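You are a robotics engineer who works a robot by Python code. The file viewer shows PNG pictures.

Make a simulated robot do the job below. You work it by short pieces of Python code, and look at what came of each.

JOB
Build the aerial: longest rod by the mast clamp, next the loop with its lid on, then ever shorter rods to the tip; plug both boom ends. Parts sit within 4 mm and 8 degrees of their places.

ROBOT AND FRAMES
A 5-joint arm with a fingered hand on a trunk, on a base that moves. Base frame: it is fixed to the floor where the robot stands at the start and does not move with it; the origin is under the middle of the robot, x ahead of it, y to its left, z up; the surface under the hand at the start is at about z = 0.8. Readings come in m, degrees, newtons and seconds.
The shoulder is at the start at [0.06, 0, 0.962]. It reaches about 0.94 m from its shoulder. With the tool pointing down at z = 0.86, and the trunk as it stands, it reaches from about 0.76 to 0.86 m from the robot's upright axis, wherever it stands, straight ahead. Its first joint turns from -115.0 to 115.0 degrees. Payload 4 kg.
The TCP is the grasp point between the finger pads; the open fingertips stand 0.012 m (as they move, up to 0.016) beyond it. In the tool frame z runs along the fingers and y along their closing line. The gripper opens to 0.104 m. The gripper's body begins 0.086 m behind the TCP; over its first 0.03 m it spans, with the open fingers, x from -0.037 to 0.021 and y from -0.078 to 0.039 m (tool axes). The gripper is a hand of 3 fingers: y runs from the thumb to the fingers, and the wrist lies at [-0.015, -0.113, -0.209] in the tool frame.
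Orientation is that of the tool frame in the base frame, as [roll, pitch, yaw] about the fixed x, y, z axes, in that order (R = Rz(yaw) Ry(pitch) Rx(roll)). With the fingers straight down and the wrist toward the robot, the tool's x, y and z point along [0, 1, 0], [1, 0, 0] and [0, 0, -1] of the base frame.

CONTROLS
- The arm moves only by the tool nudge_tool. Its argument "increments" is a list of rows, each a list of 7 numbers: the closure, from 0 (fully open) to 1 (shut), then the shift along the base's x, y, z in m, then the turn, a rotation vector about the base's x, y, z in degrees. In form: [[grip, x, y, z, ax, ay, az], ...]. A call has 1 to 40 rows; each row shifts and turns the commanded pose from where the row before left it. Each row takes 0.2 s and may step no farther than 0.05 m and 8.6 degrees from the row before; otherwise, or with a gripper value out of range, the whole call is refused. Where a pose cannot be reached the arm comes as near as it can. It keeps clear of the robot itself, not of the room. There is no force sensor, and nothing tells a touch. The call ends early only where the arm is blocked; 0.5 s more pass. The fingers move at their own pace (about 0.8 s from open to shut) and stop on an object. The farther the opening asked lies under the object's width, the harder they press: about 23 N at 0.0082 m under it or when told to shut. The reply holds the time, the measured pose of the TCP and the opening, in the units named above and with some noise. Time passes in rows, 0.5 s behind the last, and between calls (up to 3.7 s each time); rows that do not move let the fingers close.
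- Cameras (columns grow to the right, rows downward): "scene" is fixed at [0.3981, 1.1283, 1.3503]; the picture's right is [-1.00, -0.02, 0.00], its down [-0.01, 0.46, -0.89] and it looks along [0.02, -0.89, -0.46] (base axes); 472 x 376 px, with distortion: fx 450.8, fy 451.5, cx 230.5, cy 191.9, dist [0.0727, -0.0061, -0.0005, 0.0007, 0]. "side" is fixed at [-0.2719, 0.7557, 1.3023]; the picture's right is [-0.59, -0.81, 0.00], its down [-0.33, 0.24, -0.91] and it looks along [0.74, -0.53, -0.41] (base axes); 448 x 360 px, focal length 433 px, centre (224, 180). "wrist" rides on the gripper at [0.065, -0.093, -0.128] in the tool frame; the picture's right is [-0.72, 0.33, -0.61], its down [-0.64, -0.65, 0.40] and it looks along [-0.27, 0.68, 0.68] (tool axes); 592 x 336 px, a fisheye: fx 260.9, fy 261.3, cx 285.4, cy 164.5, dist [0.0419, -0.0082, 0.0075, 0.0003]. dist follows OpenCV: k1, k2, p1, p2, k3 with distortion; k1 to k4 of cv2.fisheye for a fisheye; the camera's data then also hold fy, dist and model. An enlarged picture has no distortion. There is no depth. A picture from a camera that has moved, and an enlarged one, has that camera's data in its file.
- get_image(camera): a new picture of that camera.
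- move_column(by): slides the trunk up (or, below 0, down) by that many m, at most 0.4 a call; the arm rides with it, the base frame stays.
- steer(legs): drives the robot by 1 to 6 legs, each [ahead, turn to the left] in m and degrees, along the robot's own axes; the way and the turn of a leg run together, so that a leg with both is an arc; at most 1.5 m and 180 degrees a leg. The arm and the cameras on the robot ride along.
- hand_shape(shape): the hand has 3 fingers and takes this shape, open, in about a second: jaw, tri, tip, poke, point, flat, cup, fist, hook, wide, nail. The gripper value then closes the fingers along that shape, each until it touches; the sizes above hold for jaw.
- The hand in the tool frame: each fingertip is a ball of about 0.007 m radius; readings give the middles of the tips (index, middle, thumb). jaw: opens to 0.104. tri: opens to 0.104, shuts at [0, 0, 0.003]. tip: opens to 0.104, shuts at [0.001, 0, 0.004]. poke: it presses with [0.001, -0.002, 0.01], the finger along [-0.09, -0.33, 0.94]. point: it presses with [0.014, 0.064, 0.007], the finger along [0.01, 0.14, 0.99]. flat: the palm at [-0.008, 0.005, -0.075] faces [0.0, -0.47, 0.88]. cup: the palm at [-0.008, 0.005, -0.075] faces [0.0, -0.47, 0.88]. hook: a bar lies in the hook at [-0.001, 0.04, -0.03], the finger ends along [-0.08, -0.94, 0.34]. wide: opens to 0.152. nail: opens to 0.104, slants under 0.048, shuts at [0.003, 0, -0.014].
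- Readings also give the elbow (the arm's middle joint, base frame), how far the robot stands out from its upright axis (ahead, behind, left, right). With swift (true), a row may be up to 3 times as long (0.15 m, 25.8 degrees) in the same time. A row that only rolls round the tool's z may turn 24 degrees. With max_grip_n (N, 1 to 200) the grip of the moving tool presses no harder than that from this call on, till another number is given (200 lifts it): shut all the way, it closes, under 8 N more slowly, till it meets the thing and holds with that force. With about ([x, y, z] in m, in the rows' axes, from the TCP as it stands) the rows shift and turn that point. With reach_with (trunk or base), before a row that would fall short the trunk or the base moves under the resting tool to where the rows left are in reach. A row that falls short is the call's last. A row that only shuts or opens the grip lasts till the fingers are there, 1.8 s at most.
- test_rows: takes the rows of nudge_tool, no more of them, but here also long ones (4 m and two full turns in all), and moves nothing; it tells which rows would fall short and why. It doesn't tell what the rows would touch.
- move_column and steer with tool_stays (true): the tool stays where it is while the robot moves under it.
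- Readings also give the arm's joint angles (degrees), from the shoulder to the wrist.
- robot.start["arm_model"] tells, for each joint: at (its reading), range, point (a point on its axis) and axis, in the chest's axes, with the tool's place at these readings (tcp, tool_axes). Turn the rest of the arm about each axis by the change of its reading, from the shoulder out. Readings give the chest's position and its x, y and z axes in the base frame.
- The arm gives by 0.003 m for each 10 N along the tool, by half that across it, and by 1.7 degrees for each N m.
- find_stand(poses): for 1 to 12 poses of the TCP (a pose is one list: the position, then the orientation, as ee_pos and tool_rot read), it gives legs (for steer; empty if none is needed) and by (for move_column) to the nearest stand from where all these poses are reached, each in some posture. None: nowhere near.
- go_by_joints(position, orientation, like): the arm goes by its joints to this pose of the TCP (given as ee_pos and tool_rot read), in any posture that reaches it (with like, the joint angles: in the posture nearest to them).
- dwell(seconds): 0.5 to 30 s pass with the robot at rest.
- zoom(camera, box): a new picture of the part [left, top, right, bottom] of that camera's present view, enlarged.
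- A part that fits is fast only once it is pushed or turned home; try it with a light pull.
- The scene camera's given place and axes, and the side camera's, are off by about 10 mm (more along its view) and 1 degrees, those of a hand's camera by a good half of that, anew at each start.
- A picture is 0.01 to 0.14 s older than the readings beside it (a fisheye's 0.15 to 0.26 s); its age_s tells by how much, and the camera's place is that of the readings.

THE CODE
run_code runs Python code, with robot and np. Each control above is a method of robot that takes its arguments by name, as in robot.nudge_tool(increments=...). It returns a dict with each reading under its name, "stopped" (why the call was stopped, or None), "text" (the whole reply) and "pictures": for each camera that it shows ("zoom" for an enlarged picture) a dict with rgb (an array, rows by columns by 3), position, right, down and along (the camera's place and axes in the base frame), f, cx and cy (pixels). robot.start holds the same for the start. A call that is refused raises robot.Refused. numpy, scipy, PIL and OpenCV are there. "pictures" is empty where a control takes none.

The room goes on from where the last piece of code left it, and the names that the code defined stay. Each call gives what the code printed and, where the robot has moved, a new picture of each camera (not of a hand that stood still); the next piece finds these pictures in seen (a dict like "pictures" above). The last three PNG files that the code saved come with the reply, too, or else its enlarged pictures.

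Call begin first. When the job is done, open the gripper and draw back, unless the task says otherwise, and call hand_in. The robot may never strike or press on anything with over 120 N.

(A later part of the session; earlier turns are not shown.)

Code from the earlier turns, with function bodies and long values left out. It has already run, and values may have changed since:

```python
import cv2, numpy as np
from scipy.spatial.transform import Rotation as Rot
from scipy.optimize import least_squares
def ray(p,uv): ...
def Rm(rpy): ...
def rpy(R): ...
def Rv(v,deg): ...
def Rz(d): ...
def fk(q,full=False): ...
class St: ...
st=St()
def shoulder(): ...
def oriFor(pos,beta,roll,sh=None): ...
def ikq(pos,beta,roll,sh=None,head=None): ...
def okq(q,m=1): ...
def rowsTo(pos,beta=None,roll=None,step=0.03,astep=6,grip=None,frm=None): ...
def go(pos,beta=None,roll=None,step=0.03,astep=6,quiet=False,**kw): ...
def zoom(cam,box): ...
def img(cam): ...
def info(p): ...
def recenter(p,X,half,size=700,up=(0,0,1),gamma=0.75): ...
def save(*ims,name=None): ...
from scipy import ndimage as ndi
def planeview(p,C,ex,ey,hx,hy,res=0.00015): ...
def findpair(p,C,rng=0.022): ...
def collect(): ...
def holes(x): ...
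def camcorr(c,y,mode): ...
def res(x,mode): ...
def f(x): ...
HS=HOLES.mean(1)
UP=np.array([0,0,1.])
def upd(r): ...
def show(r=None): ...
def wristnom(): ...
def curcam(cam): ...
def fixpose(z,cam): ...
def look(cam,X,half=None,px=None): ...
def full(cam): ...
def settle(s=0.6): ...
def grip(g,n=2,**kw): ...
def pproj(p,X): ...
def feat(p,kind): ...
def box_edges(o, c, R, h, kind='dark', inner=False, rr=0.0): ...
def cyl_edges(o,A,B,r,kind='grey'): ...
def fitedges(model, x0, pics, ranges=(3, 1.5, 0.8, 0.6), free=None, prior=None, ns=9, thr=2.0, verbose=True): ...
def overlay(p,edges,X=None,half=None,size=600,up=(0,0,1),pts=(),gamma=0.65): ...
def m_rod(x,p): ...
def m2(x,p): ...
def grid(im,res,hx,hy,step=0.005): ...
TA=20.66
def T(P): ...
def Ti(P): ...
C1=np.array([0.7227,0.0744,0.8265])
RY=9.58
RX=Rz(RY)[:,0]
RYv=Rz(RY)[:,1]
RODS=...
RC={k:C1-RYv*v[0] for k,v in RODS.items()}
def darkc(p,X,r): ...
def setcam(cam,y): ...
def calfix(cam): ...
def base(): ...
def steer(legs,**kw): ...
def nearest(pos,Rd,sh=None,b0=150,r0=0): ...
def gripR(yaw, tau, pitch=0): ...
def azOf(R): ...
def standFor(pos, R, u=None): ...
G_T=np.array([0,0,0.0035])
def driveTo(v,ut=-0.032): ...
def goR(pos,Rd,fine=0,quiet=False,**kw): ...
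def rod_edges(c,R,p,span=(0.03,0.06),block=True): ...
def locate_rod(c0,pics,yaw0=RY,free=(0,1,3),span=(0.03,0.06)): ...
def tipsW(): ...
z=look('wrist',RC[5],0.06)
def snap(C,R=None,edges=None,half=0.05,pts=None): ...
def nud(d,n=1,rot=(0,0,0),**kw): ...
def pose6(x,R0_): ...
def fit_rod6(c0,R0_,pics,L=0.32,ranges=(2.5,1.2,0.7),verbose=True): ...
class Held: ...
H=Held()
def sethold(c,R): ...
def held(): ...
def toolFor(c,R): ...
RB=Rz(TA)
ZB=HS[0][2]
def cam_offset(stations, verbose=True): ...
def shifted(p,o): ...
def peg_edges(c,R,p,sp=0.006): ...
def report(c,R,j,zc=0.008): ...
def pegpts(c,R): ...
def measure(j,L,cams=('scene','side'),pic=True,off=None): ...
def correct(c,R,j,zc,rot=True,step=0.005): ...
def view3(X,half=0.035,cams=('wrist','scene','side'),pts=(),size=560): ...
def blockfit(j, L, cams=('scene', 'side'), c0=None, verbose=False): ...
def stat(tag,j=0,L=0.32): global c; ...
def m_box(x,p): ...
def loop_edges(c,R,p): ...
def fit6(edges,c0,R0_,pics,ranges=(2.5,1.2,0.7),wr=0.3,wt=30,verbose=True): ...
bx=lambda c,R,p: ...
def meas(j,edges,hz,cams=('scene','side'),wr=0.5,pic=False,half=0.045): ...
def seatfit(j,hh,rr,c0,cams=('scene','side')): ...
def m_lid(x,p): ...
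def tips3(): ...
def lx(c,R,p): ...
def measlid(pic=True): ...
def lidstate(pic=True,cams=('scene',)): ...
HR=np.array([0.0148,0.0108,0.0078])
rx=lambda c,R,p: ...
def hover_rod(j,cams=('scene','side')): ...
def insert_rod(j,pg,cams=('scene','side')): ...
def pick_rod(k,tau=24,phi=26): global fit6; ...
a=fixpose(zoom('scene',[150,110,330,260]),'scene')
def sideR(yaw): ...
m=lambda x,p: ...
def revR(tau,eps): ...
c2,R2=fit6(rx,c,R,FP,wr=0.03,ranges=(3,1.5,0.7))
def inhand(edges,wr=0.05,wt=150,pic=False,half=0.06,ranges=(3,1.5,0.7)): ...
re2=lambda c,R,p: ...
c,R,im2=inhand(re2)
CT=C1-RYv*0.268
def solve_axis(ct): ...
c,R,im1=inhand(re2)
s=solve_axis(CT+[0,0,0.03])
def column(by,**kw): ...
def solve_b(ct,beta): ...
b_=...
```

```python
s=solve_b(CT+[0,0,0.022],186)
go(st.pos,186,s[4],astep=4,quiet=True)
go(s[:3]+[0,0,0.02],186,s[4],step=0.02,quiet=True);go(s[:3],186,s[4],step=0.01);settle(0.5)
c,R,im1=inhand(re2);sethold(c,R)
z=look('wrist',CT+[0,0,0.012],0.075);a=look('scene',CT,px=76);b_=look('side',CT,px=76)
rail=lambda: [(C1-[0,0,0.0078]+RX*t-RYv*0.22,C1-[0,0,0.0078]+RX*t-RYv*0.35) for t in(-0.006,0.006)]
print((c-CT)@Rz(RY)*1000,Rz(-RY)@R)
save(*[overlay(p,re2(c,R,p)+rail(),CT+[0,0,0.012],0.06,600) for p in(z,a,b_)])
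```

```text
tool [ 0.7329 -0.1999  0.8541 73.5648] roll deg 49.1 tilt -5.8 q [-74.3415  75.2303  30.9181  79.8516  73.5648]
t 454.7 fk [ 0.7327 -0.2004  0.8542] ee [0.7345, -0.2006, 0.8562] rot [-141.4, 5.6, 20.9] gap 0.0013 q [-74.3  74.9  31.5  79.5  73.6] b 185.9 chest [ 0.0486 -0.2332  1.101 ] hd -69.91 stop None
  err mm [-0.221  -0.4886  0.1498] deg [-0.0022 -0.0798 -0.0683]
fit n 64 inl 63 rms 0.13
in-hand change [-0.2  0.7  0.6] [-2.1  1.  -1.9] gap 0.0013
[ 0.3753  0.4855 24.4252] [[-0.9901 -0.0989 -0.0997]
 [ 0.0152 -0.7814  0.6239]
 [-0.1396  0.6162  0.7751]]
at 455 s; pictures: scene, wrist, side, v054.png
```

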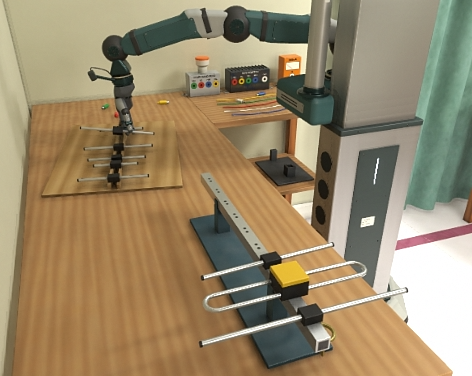

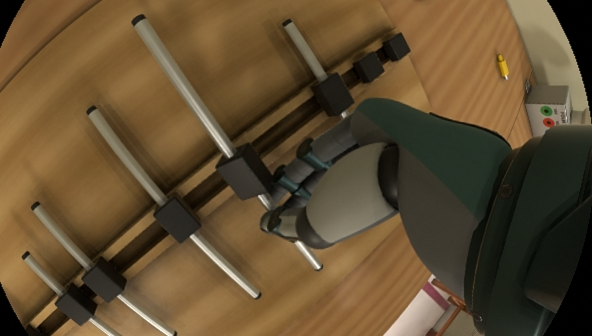

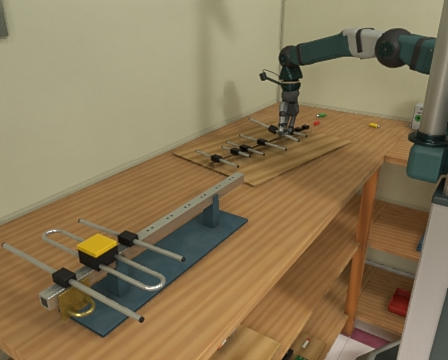

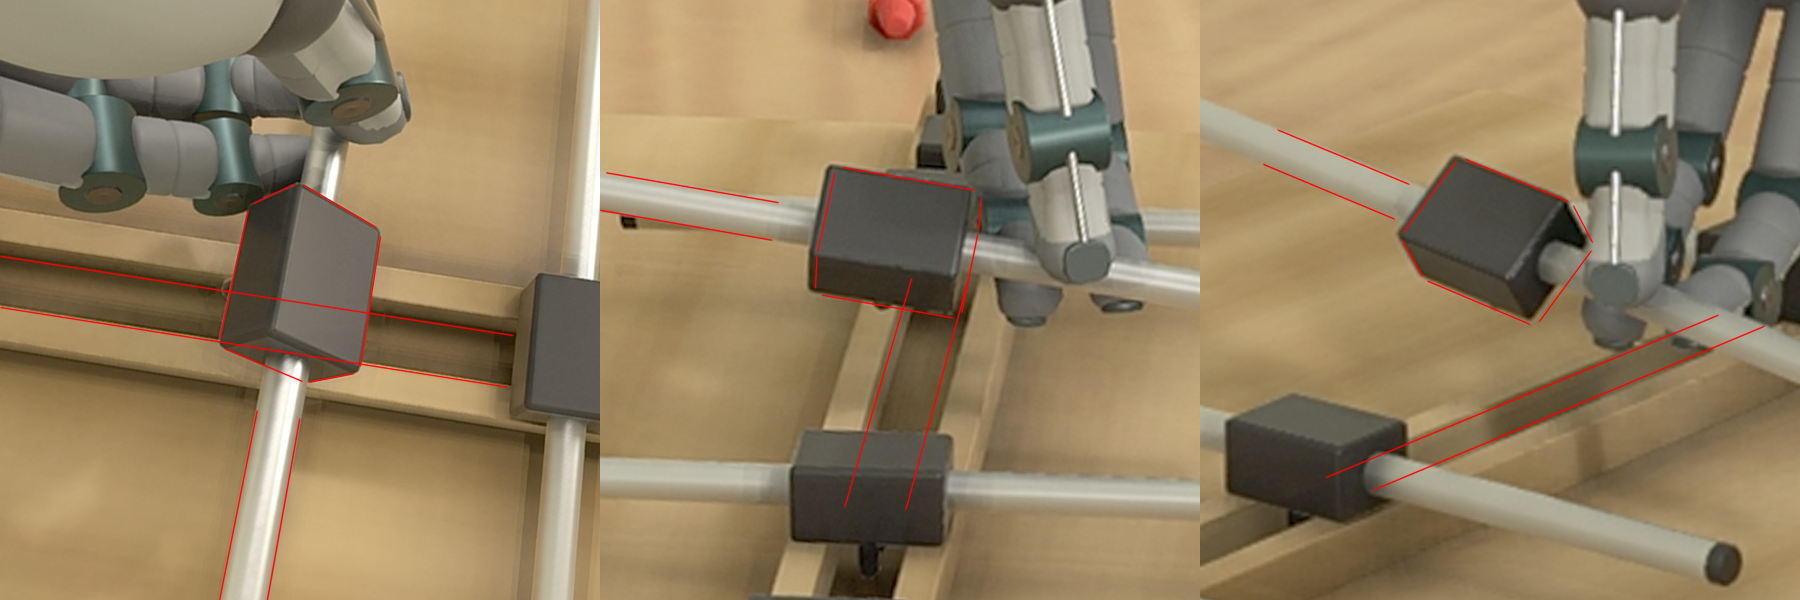

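```python
nud(-RX*0.0025+[0,0,-0.015],4);nud([0,0,-0.008],4);settle(0.5);show()
a0=look('scene',CT,px=76)
st.grip=0.89;upd(robot.nudge_tool(increments=[[0.93,0,0,0,0,0,0],[0.89,0,0,0,0,0,0]]))
st.grip=0.84;nud(-RYv*0.002+[0,0,0.001],2)
st.grip=0.79;nud(-RYv*0.003+[0,0,0.002],2);settle(0.8);show()
z=look('wrist',CT,0.075);a=look('scene',CT,px=76);b_=look('side',CT,px=76)
save(*[overlay(p,[],CT,0.06,480) for p in(a0,z,a,b_)])
```

```text
t 458.1 fk [ 0.7309 -0.2006  0.8313] ee [0.7323, -0.201, 0.8324] rot [-141.4, 5.6, 20.9] gap 0.0013 q [-74.3  76.1  32.9  76.8  73.7] b 185.8 chest [ 0.0486 -0.2332  1.101 ] hd -69.91 stop None
t 461.7 fk [ 0.7311 -0.204   0.835 ] ee [0.7319, -0.2043, 0.8349] rot [-141.3, 5.6, 20.8] gap 0.0201 q [-74.   75.7  33.1  77.   73.3] b 185.8 chest [ 0.0485 -0.2332  1.101 ] hd -69.91 stop None
at 462 s; pictures: scene, wrist, side, v055.png
```

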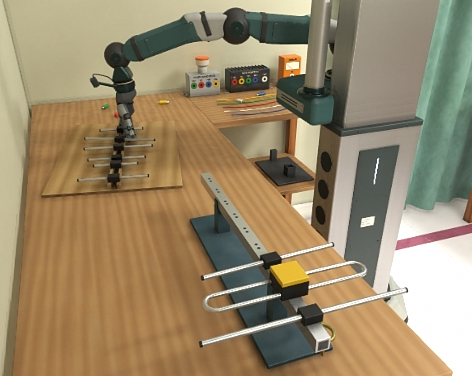

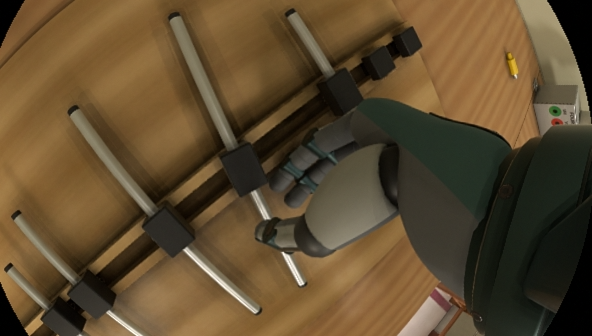

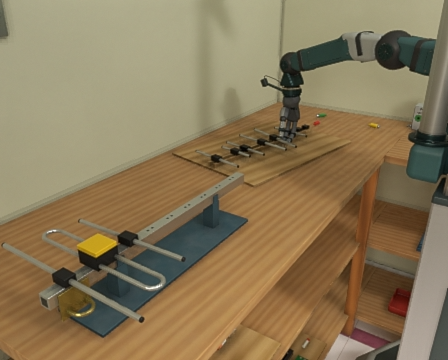

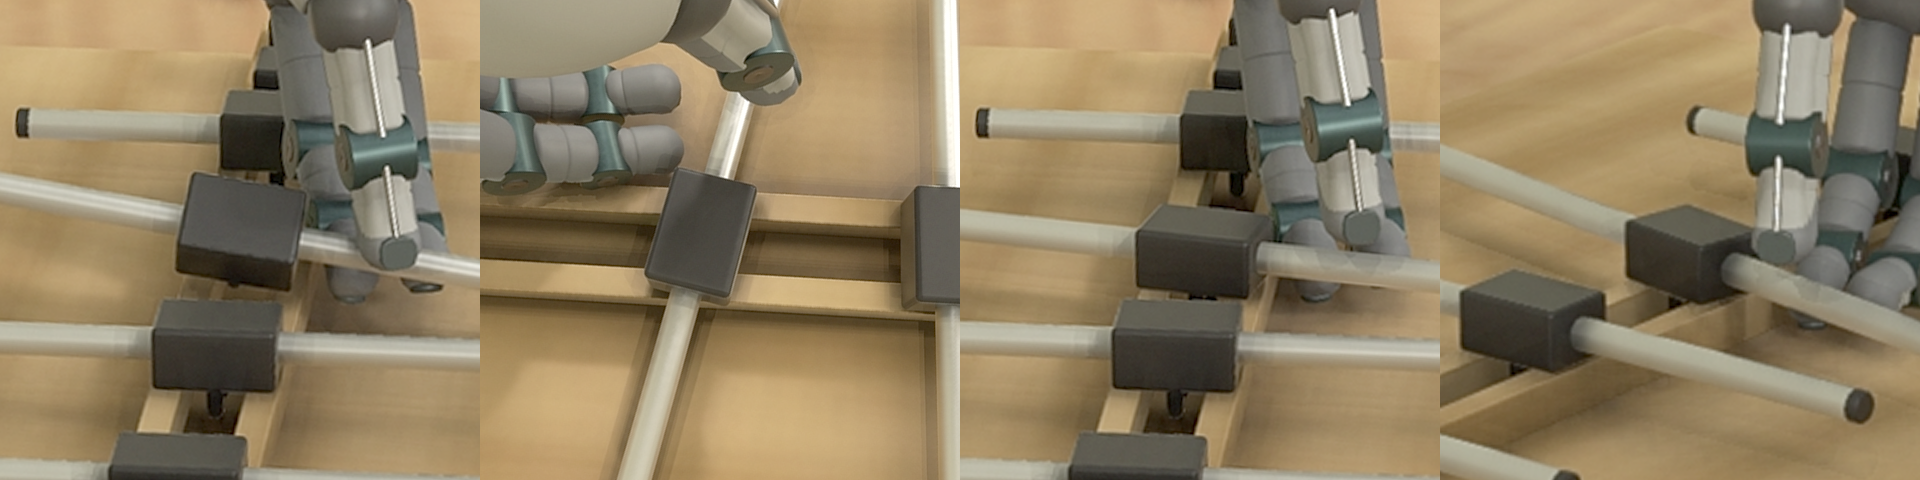

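```python
nud(-RYv*0.006+[0,0,0.015],4);nud(-RX*0.02+[0,0,0.04],4)
z=look('wrist',CT,0.1)
im,G=planeview(z,[CT[0],CT[1],0.8265],-RYv,-RX,0.06,0.12,0.0003)
save(grid(im,0.0003,0.06,0.12,0.01))
go(st.pos-RX*0.10+[0,0,0.09],170,40,quiet=True);go(st.pos,145,-20,quiet=True)
column(0.11)
```

```text
t 470.4 fk [ 0.616  -0.2324  1.0895] ee [0.6158, -0.2314, 1.0912] rot [-176.6, 11.3, 112.4] gap 0.0211 q [-75.8  20.5 111.3  12.9 -19.8] b 144.7 chest [ 0.0507 -0.2346  1.2076] hd -69.91 stop None
at 470 s; pictures: scene, wrist, side, v056.png
```

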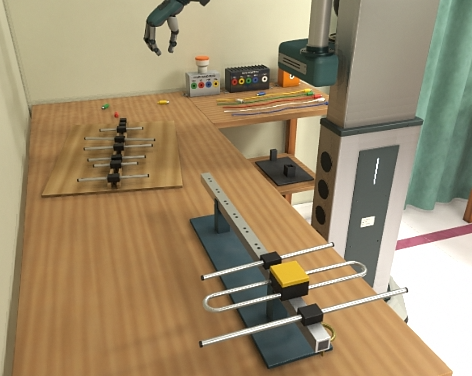

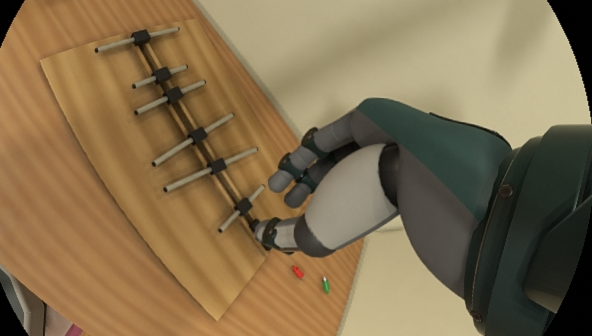

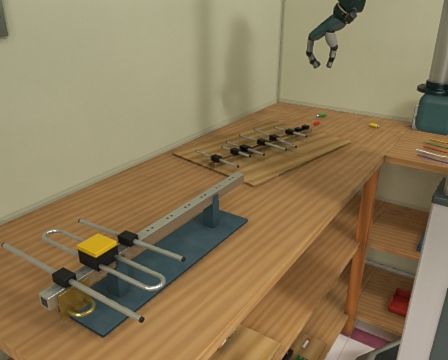

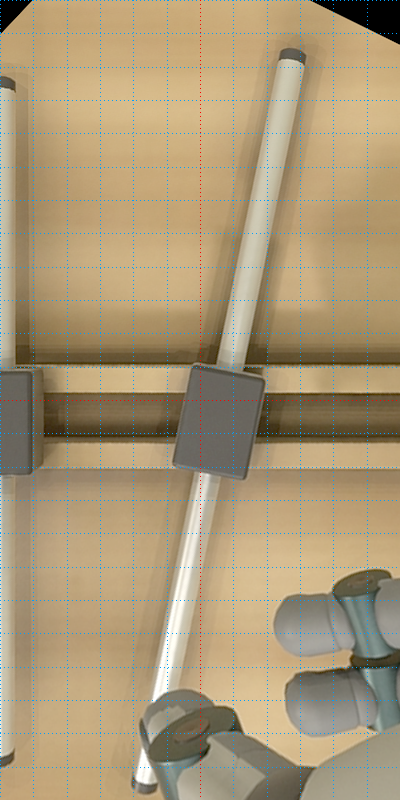

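```python
RC[2]=C1-RYv*0.272;YW={k:RY for k in RC};YW[2]=RY-11.46
def capc(p,X):
    D=(X-p['position'])@p['along'];r=p['f']*0.0043/D
    g=p['rgb'][...,0].astype(float);u,v=pproj(p,X)[0];g=cv2.GaussianBlur(g,(0,0),1.0)
    Y,Xx=np.mgrid[:g.shape[0],:g.shape[1]];m=np.hypot(Xx-u,Y-v)<r*3.5
    lo=np.percentile(g[m],2);hi=np.median(g[m]);bw=((g<lo+0.5*(hi-lo))&m).astype(np.uint8)
    bw=cv2.morphologyEx(bw,cv2.MORPH_OPEN,np.ones((5,5),np.uint8));lab,n=ndi.label(bw)
    k=1+int(np.argmax(ndi.sum(bw,lab,range(1,n+1))));pts=np.argwhere(lab==k)[:,::-1].astype(np.int32)
    hull=cv2.convexHull(pts);M=cv2.moments(hull);return np.array([M['m10'],M['m01']])/M['m00'],M['m00']/(np.pi*r*r)
def locate2(c0,yaw0,L,pic=False,ranges=(3,1.5,0.7),tilt=False):
    z=look('wrist',c0,0.05);E=c0-Rz(yaw0)[:,0]*(L/2-0.0015);ze=look('wrist',E,px=100)
    uv,ar=capc(ze,E);d=ray(ze,uv)[0]
    def pr(x):
        v=x[:3]-Rz(x[3])[:,0]*(L/2-0.0015)-ze['position'];return np.r_[(v-d*(v@d))*1000*2.5,(x[2]-0.8265)*300]
    m=lambda x,p:rx(x[:3],Rz(x[3]),p)
    x0=np.r_[c0,yaw0];x0[3]=least_squares(lambda y:pr(np.r_[c0,y]),[yaw0]).x[0]
    x=fitedges(m,x0,[z],ranges=ranges,prior=pr,verbose=False);e=fitedges.e
    print(' loc',x,'inl %d/%d'%((np.abs(e)<0.4).sum(),len(e)),'cap area %.2f res'%ar,(pr(x)[:3]/2.5).round(2))
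    im=None
    if pic: im=np.hstack([overlay(z,rod_edges(x[:3],Rz(x[3]),z,(0.025,0.055)),x[:3],0.04,560),overlay(ze,[],E,0.02,560,pts=[x[:3]-Rz(x[3])[:,0]*(L/2-0.0015)])])
    return x,im
def approach_rod(k,tau=24,phi=25,h=0.003):
    L=RODS[k][1];Rg=gripR(YW[k]+phi,tau);v=standFor(RC[k],Rg);print('stand',v);assert v>-0.275,v
    if st.pos[2]<0.975: go([st.pos[0],st.pos[1],0.985],quiet=True)
    driveTo(v)
    if st.r['shape']!='tip': upd(robot.hand_shape(shape='tip'));st.grip=0
    grip(0.43,1)
    goR(RC[k]+[-0.05,0,0.14],Rg,quiet=True);goR(RC[k]+[0,0,0.03],Rg,quiet=True);settle(0.6)
    x,im=locate2(RC[k],YW[k],L);assert np.linalg.norm(x[:3]-RC[k])<0.006
    Rg=gripR(x[3]+phi,tau);Pg=x[:3]+[0,0,h]-Rg@G_T
    goR(Pg+[0,0,0.014],Rg,step=0.012,quiet=True);goR(Pg,Rg,step=0.005);settle(0.6)
    for i in range(4):
        x,im=locate2(x[:3],x[3],L,True);y=st.R[:,1];n=np.cross(UP,y)
        e=x[:3]+[0,0,h]-(st.pos+st.R@G_T);print(' err along, lateral, z',(np.array([e@y,e@n,e[2]])*1000).round(2),'phi %.1f'%(np.degrees(np.arctan2(y[1],y[0]))-x[3]))
        if (abs(e@n)<0.0005 and abs(e[2])<0.001 and abs(e@y)<0.002) or i==3: break
        nud(e,2);settle(0.6)
    sethold(x[:3],Rz(x[3]));return x,im
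def close_rod(k,x):
    L=RODS[k][1]
    grip(1.0,1,max_grip_n=5);settle(1.0);grip(1.0,2,max_grip_n=12);settle(0.5)
    x2,im=locate2(x[:3],x[3],L,True);print('yaw change %.1f'%(x2[3]-x[3]),'shift',((x2[:3]-x[:3])*1000).round(1),'gap',st.r['finger_gap'])
    sethold(x2[:3],Rz(x2[3]));print('tips in part frame',((tipsW()-x2[:3])@Rz(x2[3])*1000).round(1).tolist());return x2,im
x,im=approach_rod(2,tau=18);save(im)
```

```text
stand -0.14134438690450404
steer [[np.float64(-0.09605668186756353), 0]] -> u,v,hd [ -0.0351  -0.1387 -90.5942] [0.0163, -0.1448, -69.7] stop None
grip 0.43 gap 0.0588 tips [[-0.0005, 0.0366, 0.0038], [-0.0091, -0.004, -0.0474], [0.0009, -0.0363, 0.0034]]
 loc [ 0.7676 -0.1942  0.8269 -1.6835] inl 45/46 cap area 0.88 res [ 0.01 -0.    0.  ]
at [ 0.7664 -0.1934  0.8318] err mm [-0.7 -0.1 -1.4] ee-fk [-0.2 -1.7  0.6] rot err [ 0.03 -0.   -0.4 ] q [-70.6  73.5  63.5   2.4 -28.3] gap 0.0587 
 loc [ 0.7684 -0.1952  0.8276 -1.8279] inl 44/44 cap area 0.88 res [ 0.01 -0.    0.  ]
 err along, lateral, z [ 1.33 -0.03  1.25] phi 24.6
 loc [ 0.768  -0.1941  0.8268 -1.7111] inl 44/45 cap area 0.89 res [ 0.   -0.01  0.  ]
 err along, lateral, z [-0.1   0.3   0.49] phi 24.6
at 482 s; pictures: scene, wrist, side, v057.png
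```

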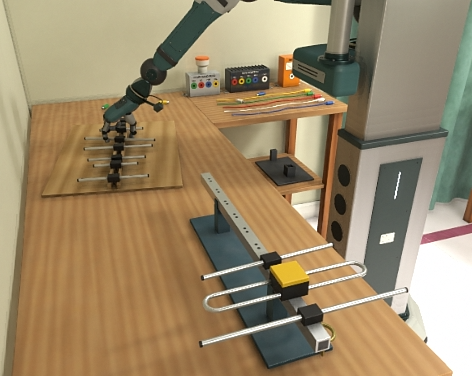

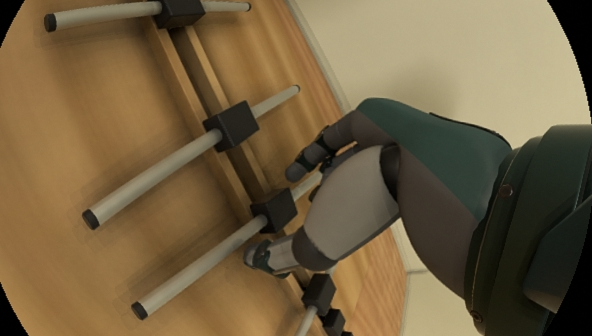

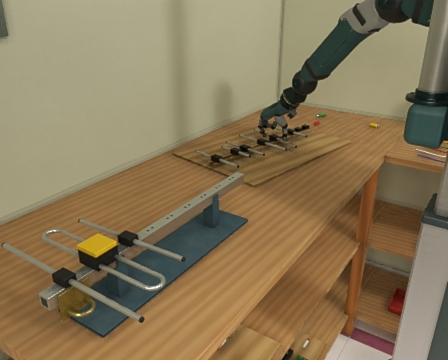

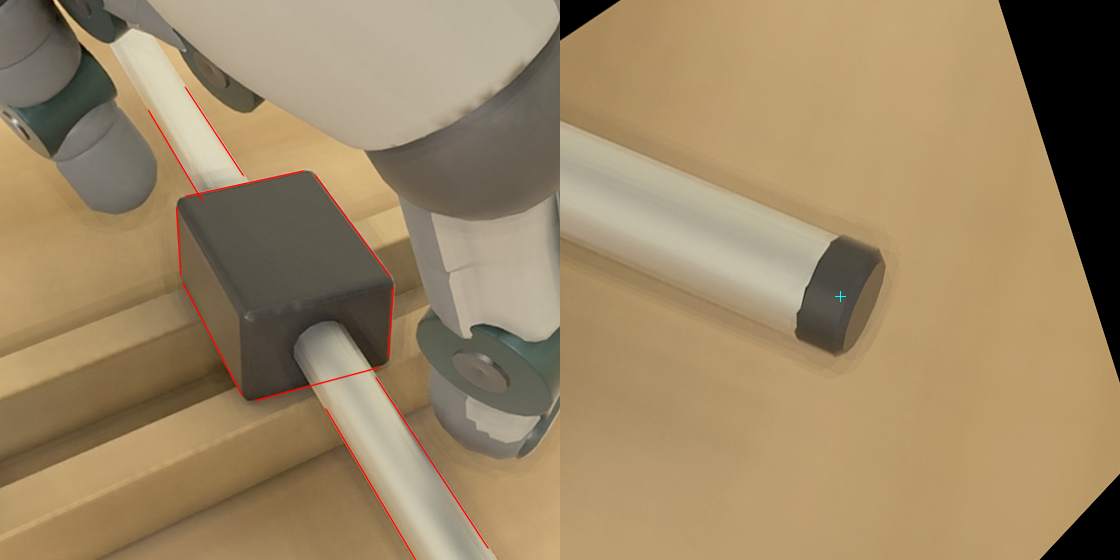

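```python
x2,im=close_rod(2,x);save(im)
```

```text
grip 1.0 gap 0.0324 tips [[0.0003, 0.0211, 0.0042], [-0.0087, -0.0043, -0.0496], [-0.0006, -0.026, 0.0036]]
grip 1.0 gap 0.0305 tips [[0.0012, 0.0187, 0.0043], [-0.0093, -0.0029, -0.0579], [-0.0002, -0.0249, 0.0032]]
 loc [ 0.7678 -0.195   0.8268 -0.8331] inl 32/33 cap area 0.91 res [ 0.01 -0.    0.  ]
yaw change 0.9 shift [-0.1 -0.9 -0.1] gap 0.0299
tips in part frame [[18.5, 8.9, 2.0], [-21.8, -9.3, 3.0]]
at 486 s; pictures: scene, wrist, side, v058.png
```

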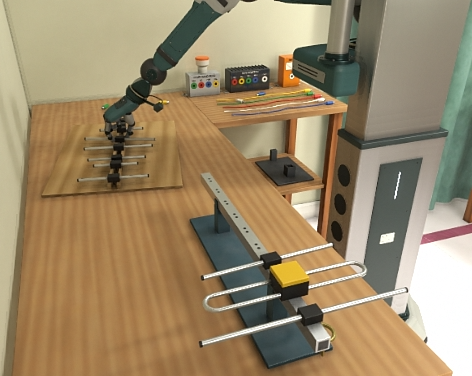

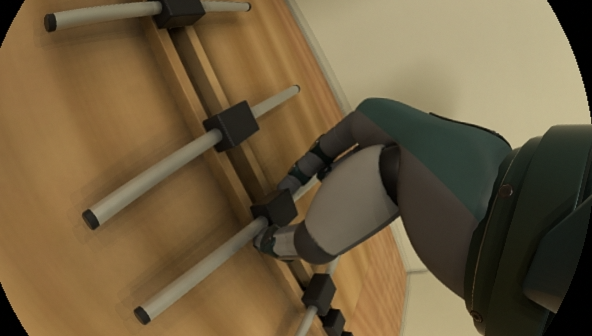

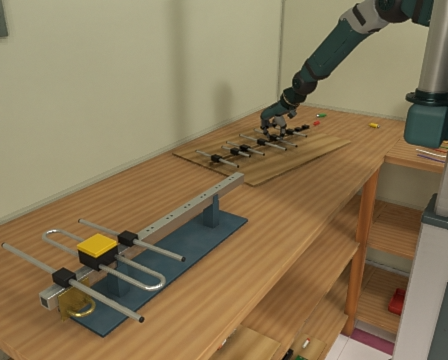

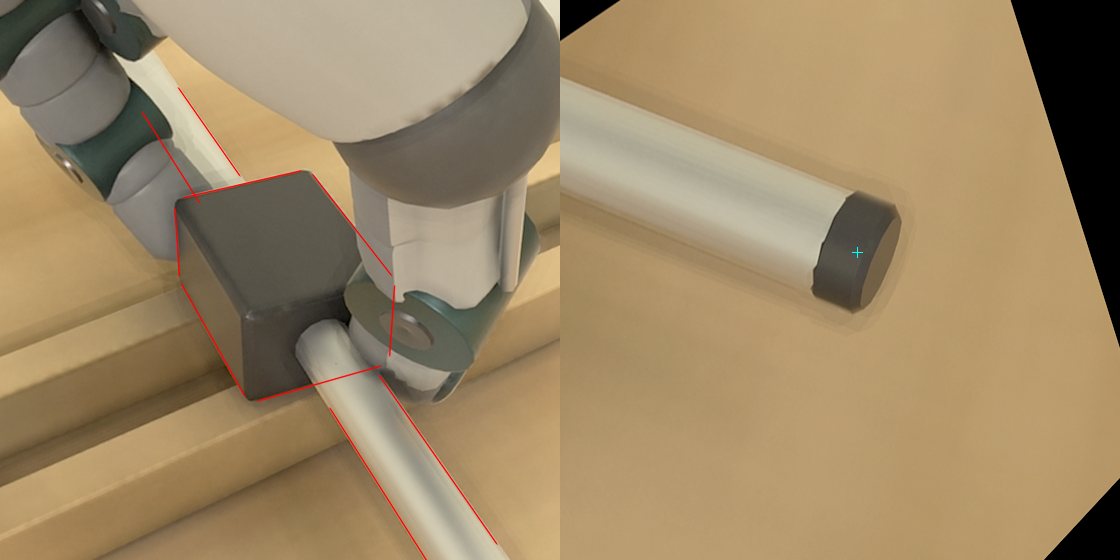

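```python
def capcheck(L,lim=0.005):
    c,R=held();E=c-R[:,0]*(L/2-0.0015);ze=look('wrist',E,px=100);uv,ar=capc(ze,E);d=ray(ze,uv)[0];v=E-ze['position'];e=np.linalg.norm(v-d*(v@d))
    print(' cap off by %.1f mm (area %.2f) gap'%(e*1000,ar),st.r['finger_gap']);assert e<lim and 0.024<st.r['finger_gap']<0.034,'rod moved in hand'
def carry_rod(k):
    L=RODS[k][1]
    nud([0,0,0.005],2);settle(3.0);capcheck(L,0.004)
    nud([0,0,0.025],5);settle(0.5);capcheck(L,0.004)
    go(st.pos+[0,0,0.105],step=0.02,quiet=True)
    sh=T(shoulder());Pt,Rt=toolFor(HS[4],RB)
    go(Ti([0.509,sh[1]+0.54*np.tan(np.radians(azOf(Rt)-TA)),0.975]),step=0.02,astep=3,quiet=True);settle(0.5);capcheck(L)
carry_rod(2)
c,R,pg=hover_rod(3)
```

```text
cap off by 3.5 mm (area 0.88) gap 0.0285
 cap off by 3.5 mm (area 0.88) gap 0.0285
 cap off by 2.8 mm (area 0.91) gap 0.0282
steer [[np.float64(-0.49893285527101217), 0]] -> u,v,hd [ -0.0294   0.3553 -90.4419] [-0.1543, 0.3266, -69.7] stop None
at [0.3664 0.4693 0.9249] err mm [-0.1 -1.1 -0.5] ee-fk [-0.5  0.5 -1.4] rot err [ 0.25  0.43 -0.1 ] q [-92.3  40.3 117.7 -18.3 -27.7] gap 0.029 
fit n 118 inl 114 rms 0.12
  off [-1.5  0.7 -1.4] vs held [-0.3  0.7  0.3] | pegs uv, z [-2.78  0.64 10.39] rot uvz [ 0.62  1.8  -1.14]
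at 503 s; pictures: scene, wrist, side, v059.png
```

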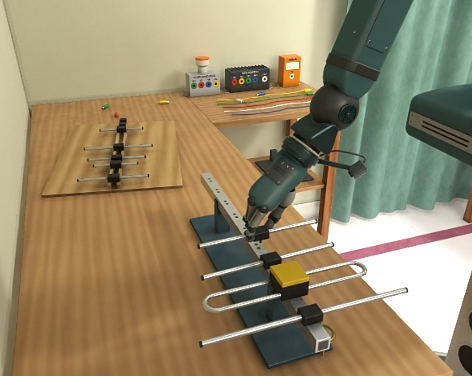

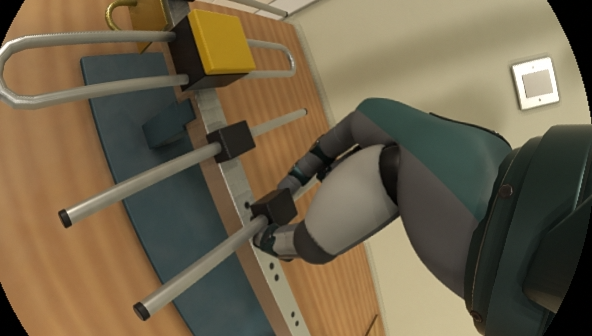

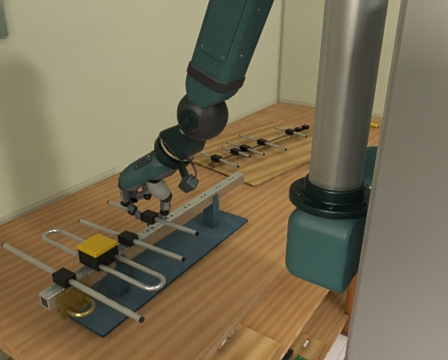

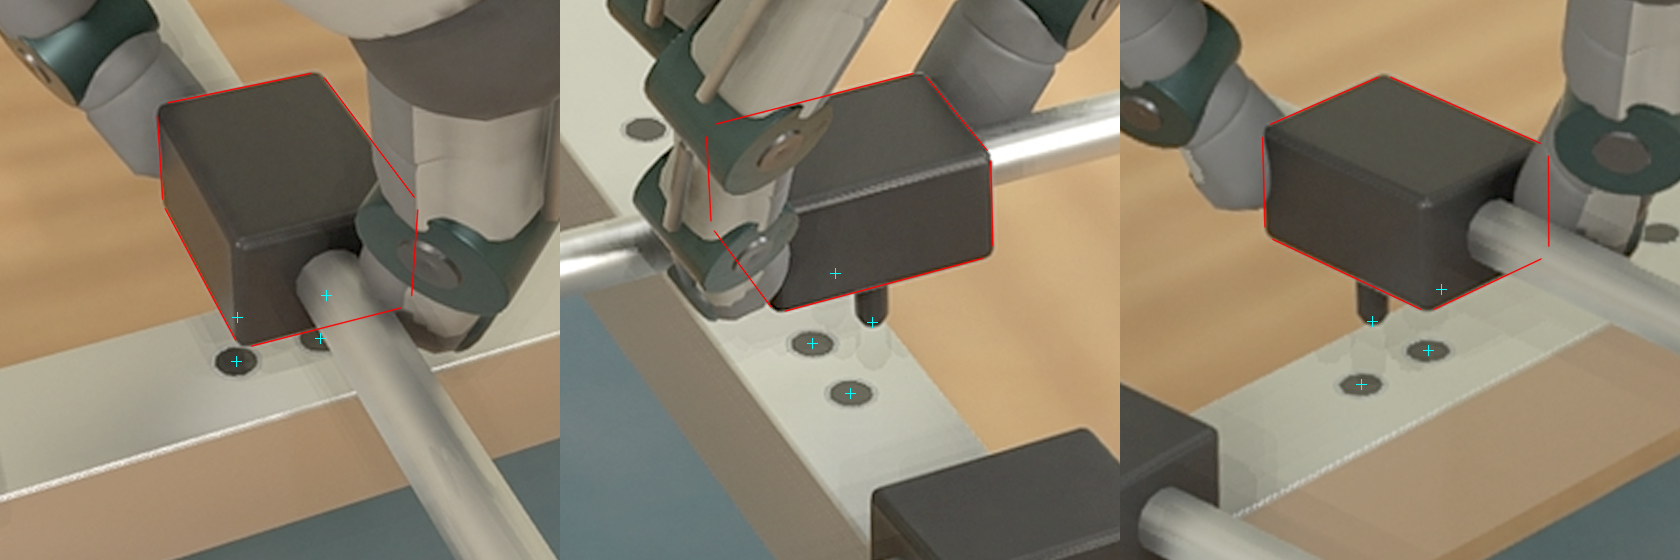

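```python
insert_rod(3,pg)
x,im=approach_rod(6,tau=20)
x2,im=close_rod(6,x);save(im)
```

```text
fit n 120 inl 111 rms 0.12
  off [-1.4  0.8 -1.8] vs held [-0.4  0.8  0.4] | pegs uv, z [ 0.08 -0.15  4.47] rot uvz [ 0.74  1.81 -1.2 ]
  z fk 0.9109 ee 0.9108 part uvz [ 0.21 -0.4  12.2 ] gap 0.0283 
  z fk 0.9053 ee 0.9052 part uvz [ 0.11 -0.19  7.62] gap 0.0285 
  z fk 0.9110 ee 0.9104 part uvz [ 0.34 -0.1  12.77] gap 0.0286 
Traceback (most recent call last):
  File "code74", line 2, in <module>
    insert_rod(3,pg)
    ~~~~~~~~~~^^^^^^
  File "code57", line 14, in insert_rod
    if c[2]-ZB>0.0089: save(*[overlay(p,rx(c,RB,p),c,0.035,560) for p in pics]);raise Exception('came up')
                                                                                ^^^^^^^^^^^^^^^^^^^^^^^^^^
Exception: came up
at 511 s; pictures: scene, wrist, side, v060.png
```

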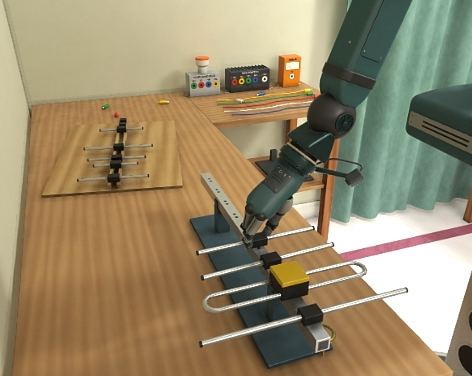

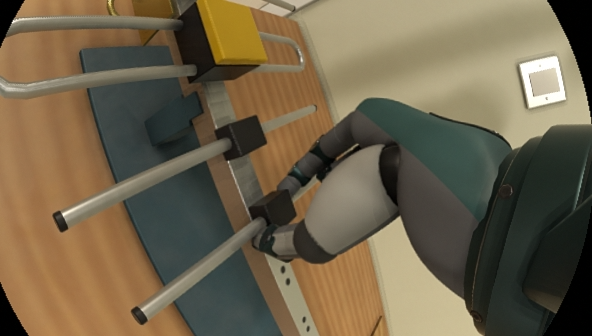

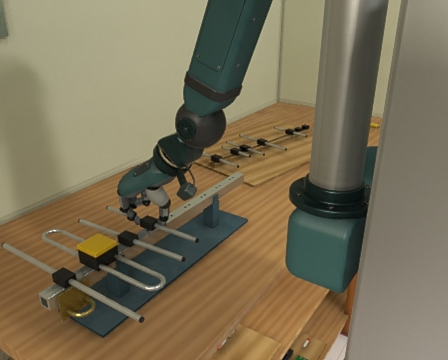

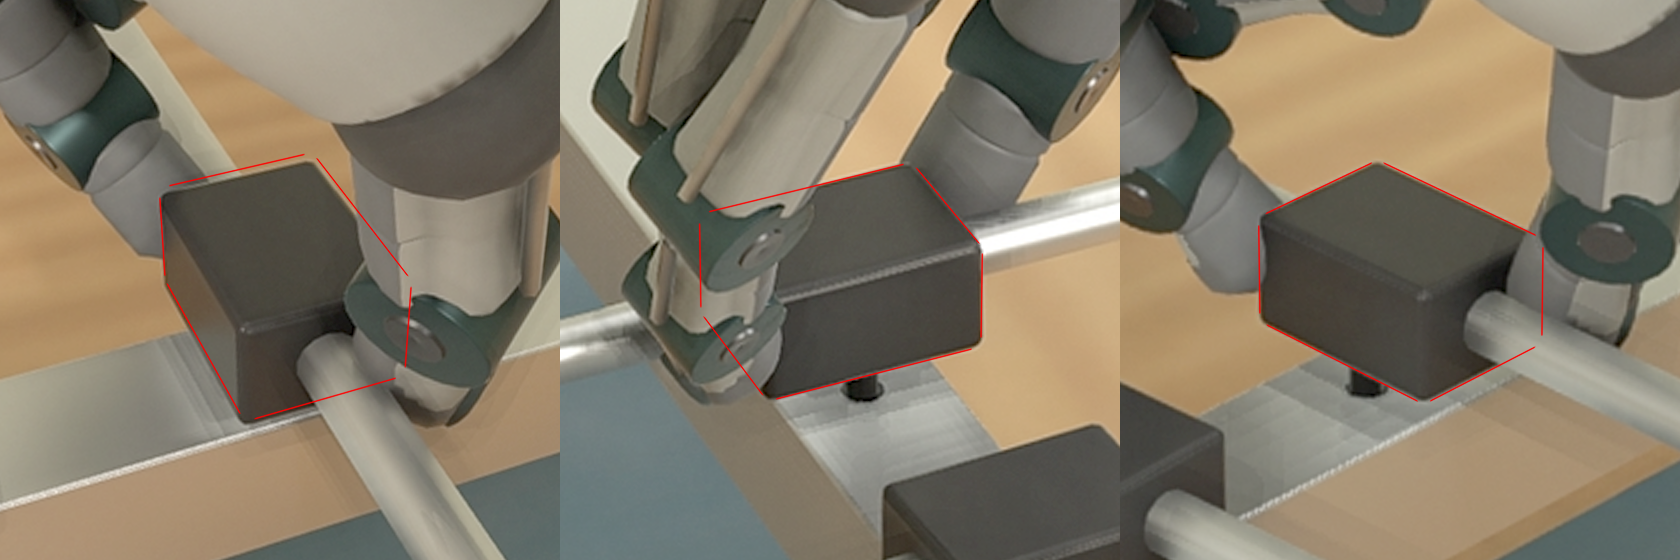

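```python
def press_and_try(j,c,cams=('scene','side'),push=0.007):
    nud([0,0,ZB+0.008-c[2]],4);nud([0,0,-push],5);settle(0.8);c,pics=seatfit(j,HR,0.001,HS[j]+[0,0,0.0085],cams);zp=st.pos[2]
    nud([0,0,push-0.001],4);settle(0.5);c,pics=seatfit(j,HR,0.001,HS[j]+[0,0,0.0085],cams)
    nud([0,0,0.0035],3);settle(0.6);c,pics=seatfit(j,HR,0.001,HS[j]+[0,0,0.0095],cams)
    if c[2]-ZB>0.0087: save(*[overlay(p,rx(c,RB,p),c,0.035,560) for p in pics]);raise Exception('came up')
    return c,pics
def release(j,cams=('scene','side')):
    nud([0,0,-0.003],3);grip(0.5,2);nud([0,0,0.07],7);settle(0.5)
    c,pics=seatfit(j,HR,0.001,HS[j]+[0,0,0.008],cams)
    save(*[overlay(p,[],c,0.035,500) for p in pics])
c,pics=press_and_try(3,HS[3]+[0,0,0.0128])
save(*[overlay(p,[],c,0.035,500) for p in pics])
```

```text
z fk 0.9049 ee 0.9049 part uvz [ 0.02 -0.11  7.95] gap 0.0306 
  z fk 0.9054 ee 0.9045 part uvz [0.04 0.13 8.03] gap 0.0304 
  z fk 0.9063 ee 0.9049 part uvz [0.03 0.19 8.06] gap 0.0301
at 517 s; pictures: scene, wrist, side, v061.png
```

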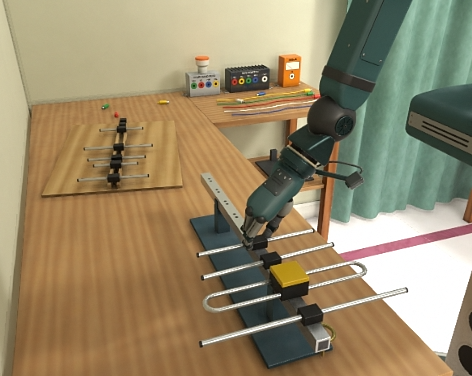

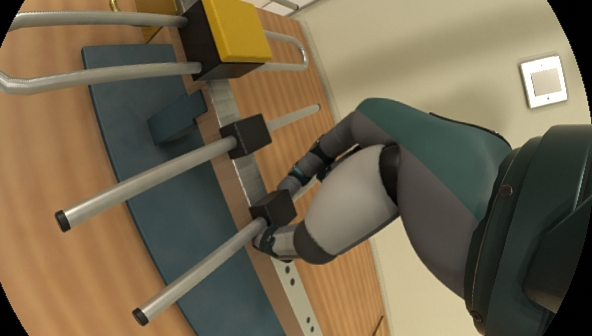

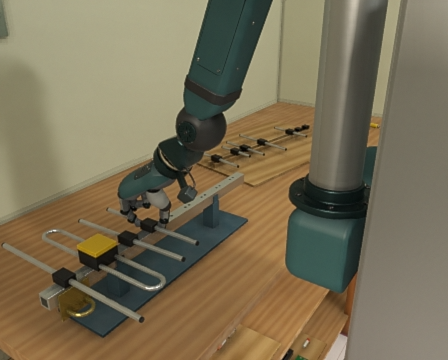

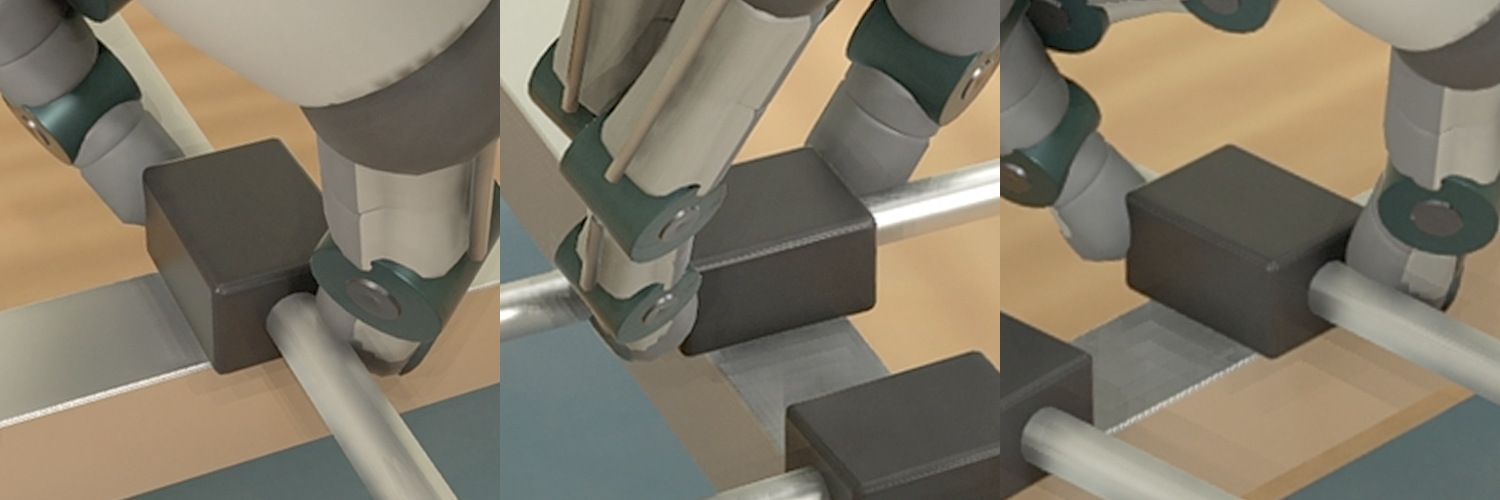

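```python
nud([0,0,0.0015],2);settle(0.6);c,pics=seatfit(3,HR,0.001,HS[3]+[0,0,0.0095]);assert c[2]-ZB<0.0087
nud([0,0,-0.001],1);release(3)
def press_and_try(j,c,cams=('scene','side'),push=0.007):
    nud([0,0,ZB+0.008-c[2]],4);nud([0,0,-push],5);settle(0.8);c,pics=seatfit(j,HR,0.001,HS[j]+[0,0,0.0085],cams)
    nud([0,0,push+0.004],6);settle(0.7);c,pics=seatfit(j,HR,0.001,HS[j]+[0,0,0.0095],cams)
    if c[2]-ZB>0.0087: save(*[overlay(p,rx(c,RB,p),c,0.035,560) for p in pics]);raise Exception('came up')
    nud([0,0,-0.001],1)
    return c,pics
def insert_rod(j,pg,cams=('scene','side')):
    nud(HS[j]+[0,0,0.004]-pg,3);settle(0.7)
    c,R,pg=meas(j,rx,0.008,cams=cams)
    d=HS[j]-pg
    if np.hypot(d[0],d[1])>0.0009:
        nud([d[0],d[1],0],2);settle(0.7);c,R,pg=meas(j,rx,0.008,cams=cams);d=HS[j]-pg
        assert np.hypot(d[0],d[1])<0.0015
    nud([d[0]*0.8,d[1]*0.8,d[2]+0.0015],2);nud([0,0,-0.005],4);settle(0.5)
    c,pics=seatfit(j,HR,0.001,HS[j]+[0,0,0.0125],cams)
    if c[2]-ZB>0.0142: save(*[overlay(p,rx(c,RB,p),c,0.035,560) for p in pics]);raise Exception('did not enter')
    press_and_try(j,c,cams);release(j,cams)
x,im=approach_rod(6,tau=20)
x2,im=close_rod(6,x);save(im)
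```

```text
z fk 0.9062 ee 0.9053 part uvz [0.03 0.17 8.05] gap 0.0302 
grip 0.5 gap 0.0533 tips [[0.0008, 0.0325, 0.003], [-0.0093, -0.0038, -0.0471], [-0.0002, -0.0343, 0.0033]]
  z fk 0.9758 ee 0.9766 part uvz [0.02 0.16 8.04] gap 0.0531 
stand -0.19777748036387927
steer [[np.float64(0.5541104492756452), 0]] -> u,v,hd [ -0.0337  -0.2023 -90.3186] [0.0386, -0.2052, -69.5] stop None
grip 0.43 gap 0.0584 tips [[0.0001, 0.0359, 0.0042], [-0.0091, -0.0034, -0.0474], [-0.0006, -0.0371, 0.0031]]
 loc [ 0.759  -0.1322  0.8285  9.5926] inl 43/44 cap area 0.89 res [ 0.01 -0.    0.  ]
at [ 0.7591 -0.1313  0.8351] err mm [ 0.8 -0.1  0.3] ee-fk [ 0.4 -0.2 -0.6] rot err [0.33 0.26 0.03] q [-80.3  69.9  71.3  -2.4 -30.6] gap 0.0588 
 loc [ 0.759  -0.1325  0.8281  9.5816] inl 43/44 cap area 0.90 res [0. 0. 0.]
 err along, lateral, z [-1.43  0.58 -2.03] phi 25.0
 loc [ 0.7585 -0.1317  0.8278  9.6809] inl 43/44 cap area 0.91 res [0.01 0.01 0.  ]
 err along, lateral, z [-0.21 -0.36 -0.59] phi 25.0
grip 1.0 gap 0.0314 tips [[-0.0004, 0.0198, 0.0043], [-0.0087, -0.0038, -0.0473], [0.0002, -0.0258, 0.0035]]
grip 1.0 gap 0.0283 tips [[0.0001, 0.0183, 0.0042], [-0.0079, -0.0031, -0.0581], [-0.0001, -0.025, 0.0027]]
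 loc [ 0.7575 -0.1321  0.8284  8.7672] inl 28/33 cap area 0.90 res [-0. -0.  0.]
yaw change -0.9 shift [-1.  -0.5  0.7] gap 0.0283
tips in part frame [[17.6, 8.7, 2.3], [-21.4, -10.0, 3.7]]
at 538 s; pictures: scene, wrist, side, v062.png, v063.png
```

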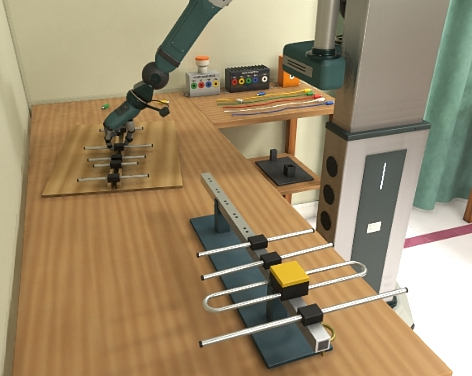

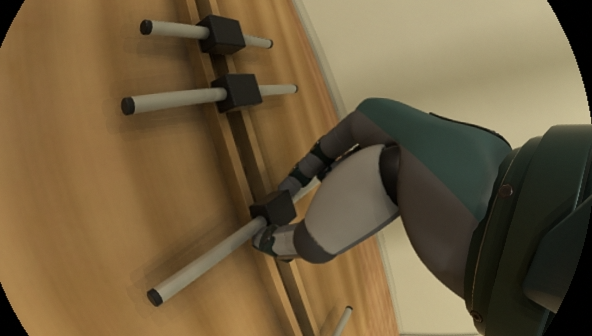

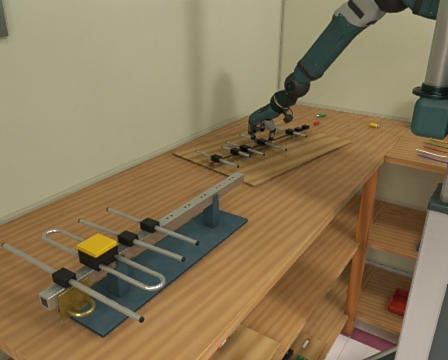

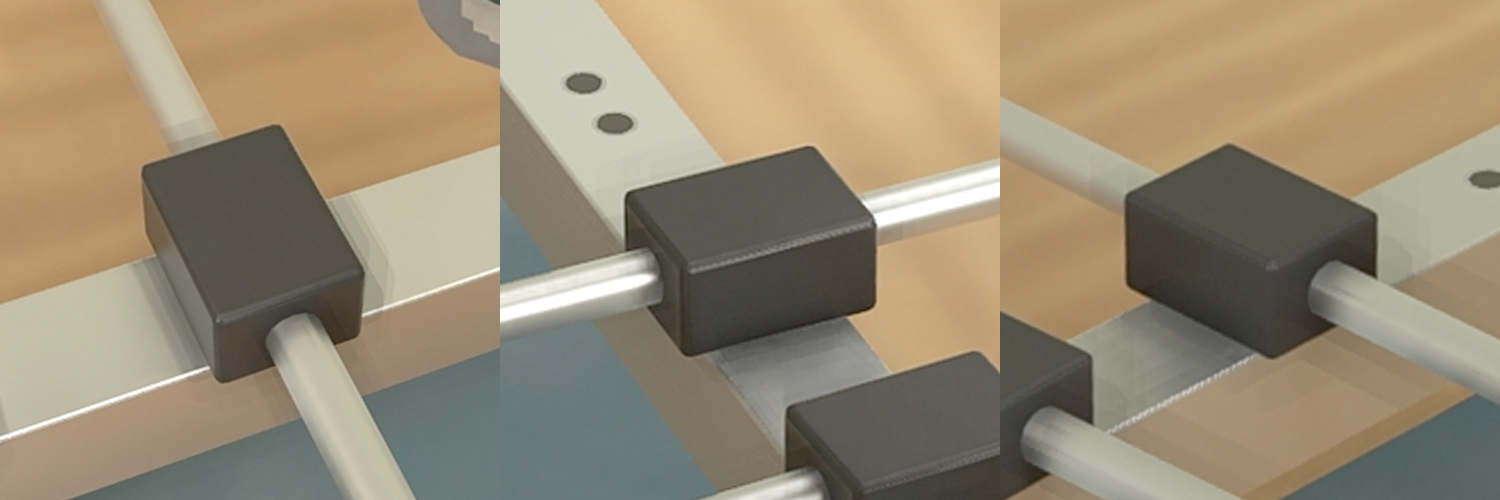

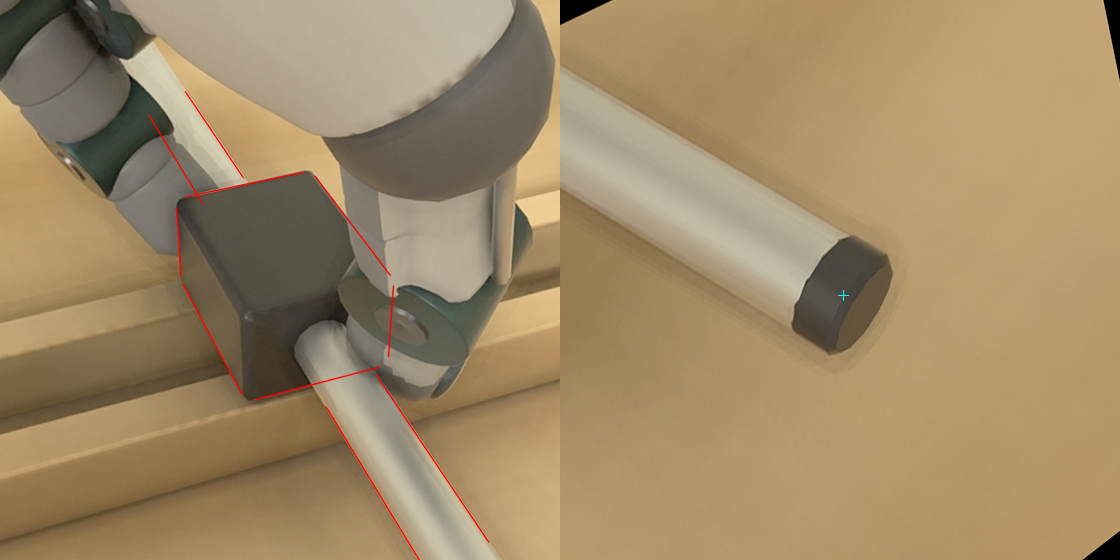

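```python
carry_rod(6)
c,R,pg=hover_rod(4)
```

```text
cap off by 0.0 mm (area 0.87) gap 0.0283
 cap off by 0.0 mm (area 0.87) gap 0.0283
 cap off by 0.2 mm (area 0.84) gap 0.0283
steer [[np.float64(-0.5047850048525812), 0]] -> u,v,hd [ -0.029    0.2937 -90.625 ] [-0.1334, 0.2642, -70.0] stop None
at [0.3866 0.4203 0.9263] err mm [0.2 0.8 0.6] ee-fk [ 0.5 -0.6  0.1] rot err [0.46 0.1  0.5 ] q [-93.6  40.2 118.  -19.6 -29.9] gap 0.0279 
fit n 115 inl 109 rms 0.11
  off [-1.1 -0.6 -0.5] vs held [ 0.5 -0.6 -0. ] | pegs uv, z [ 0.03 -0.91 12.27] rot uvz [-1.35 -0.54  2.67]
at 554 s; pictures: scene, wrist, side, v064.png
```

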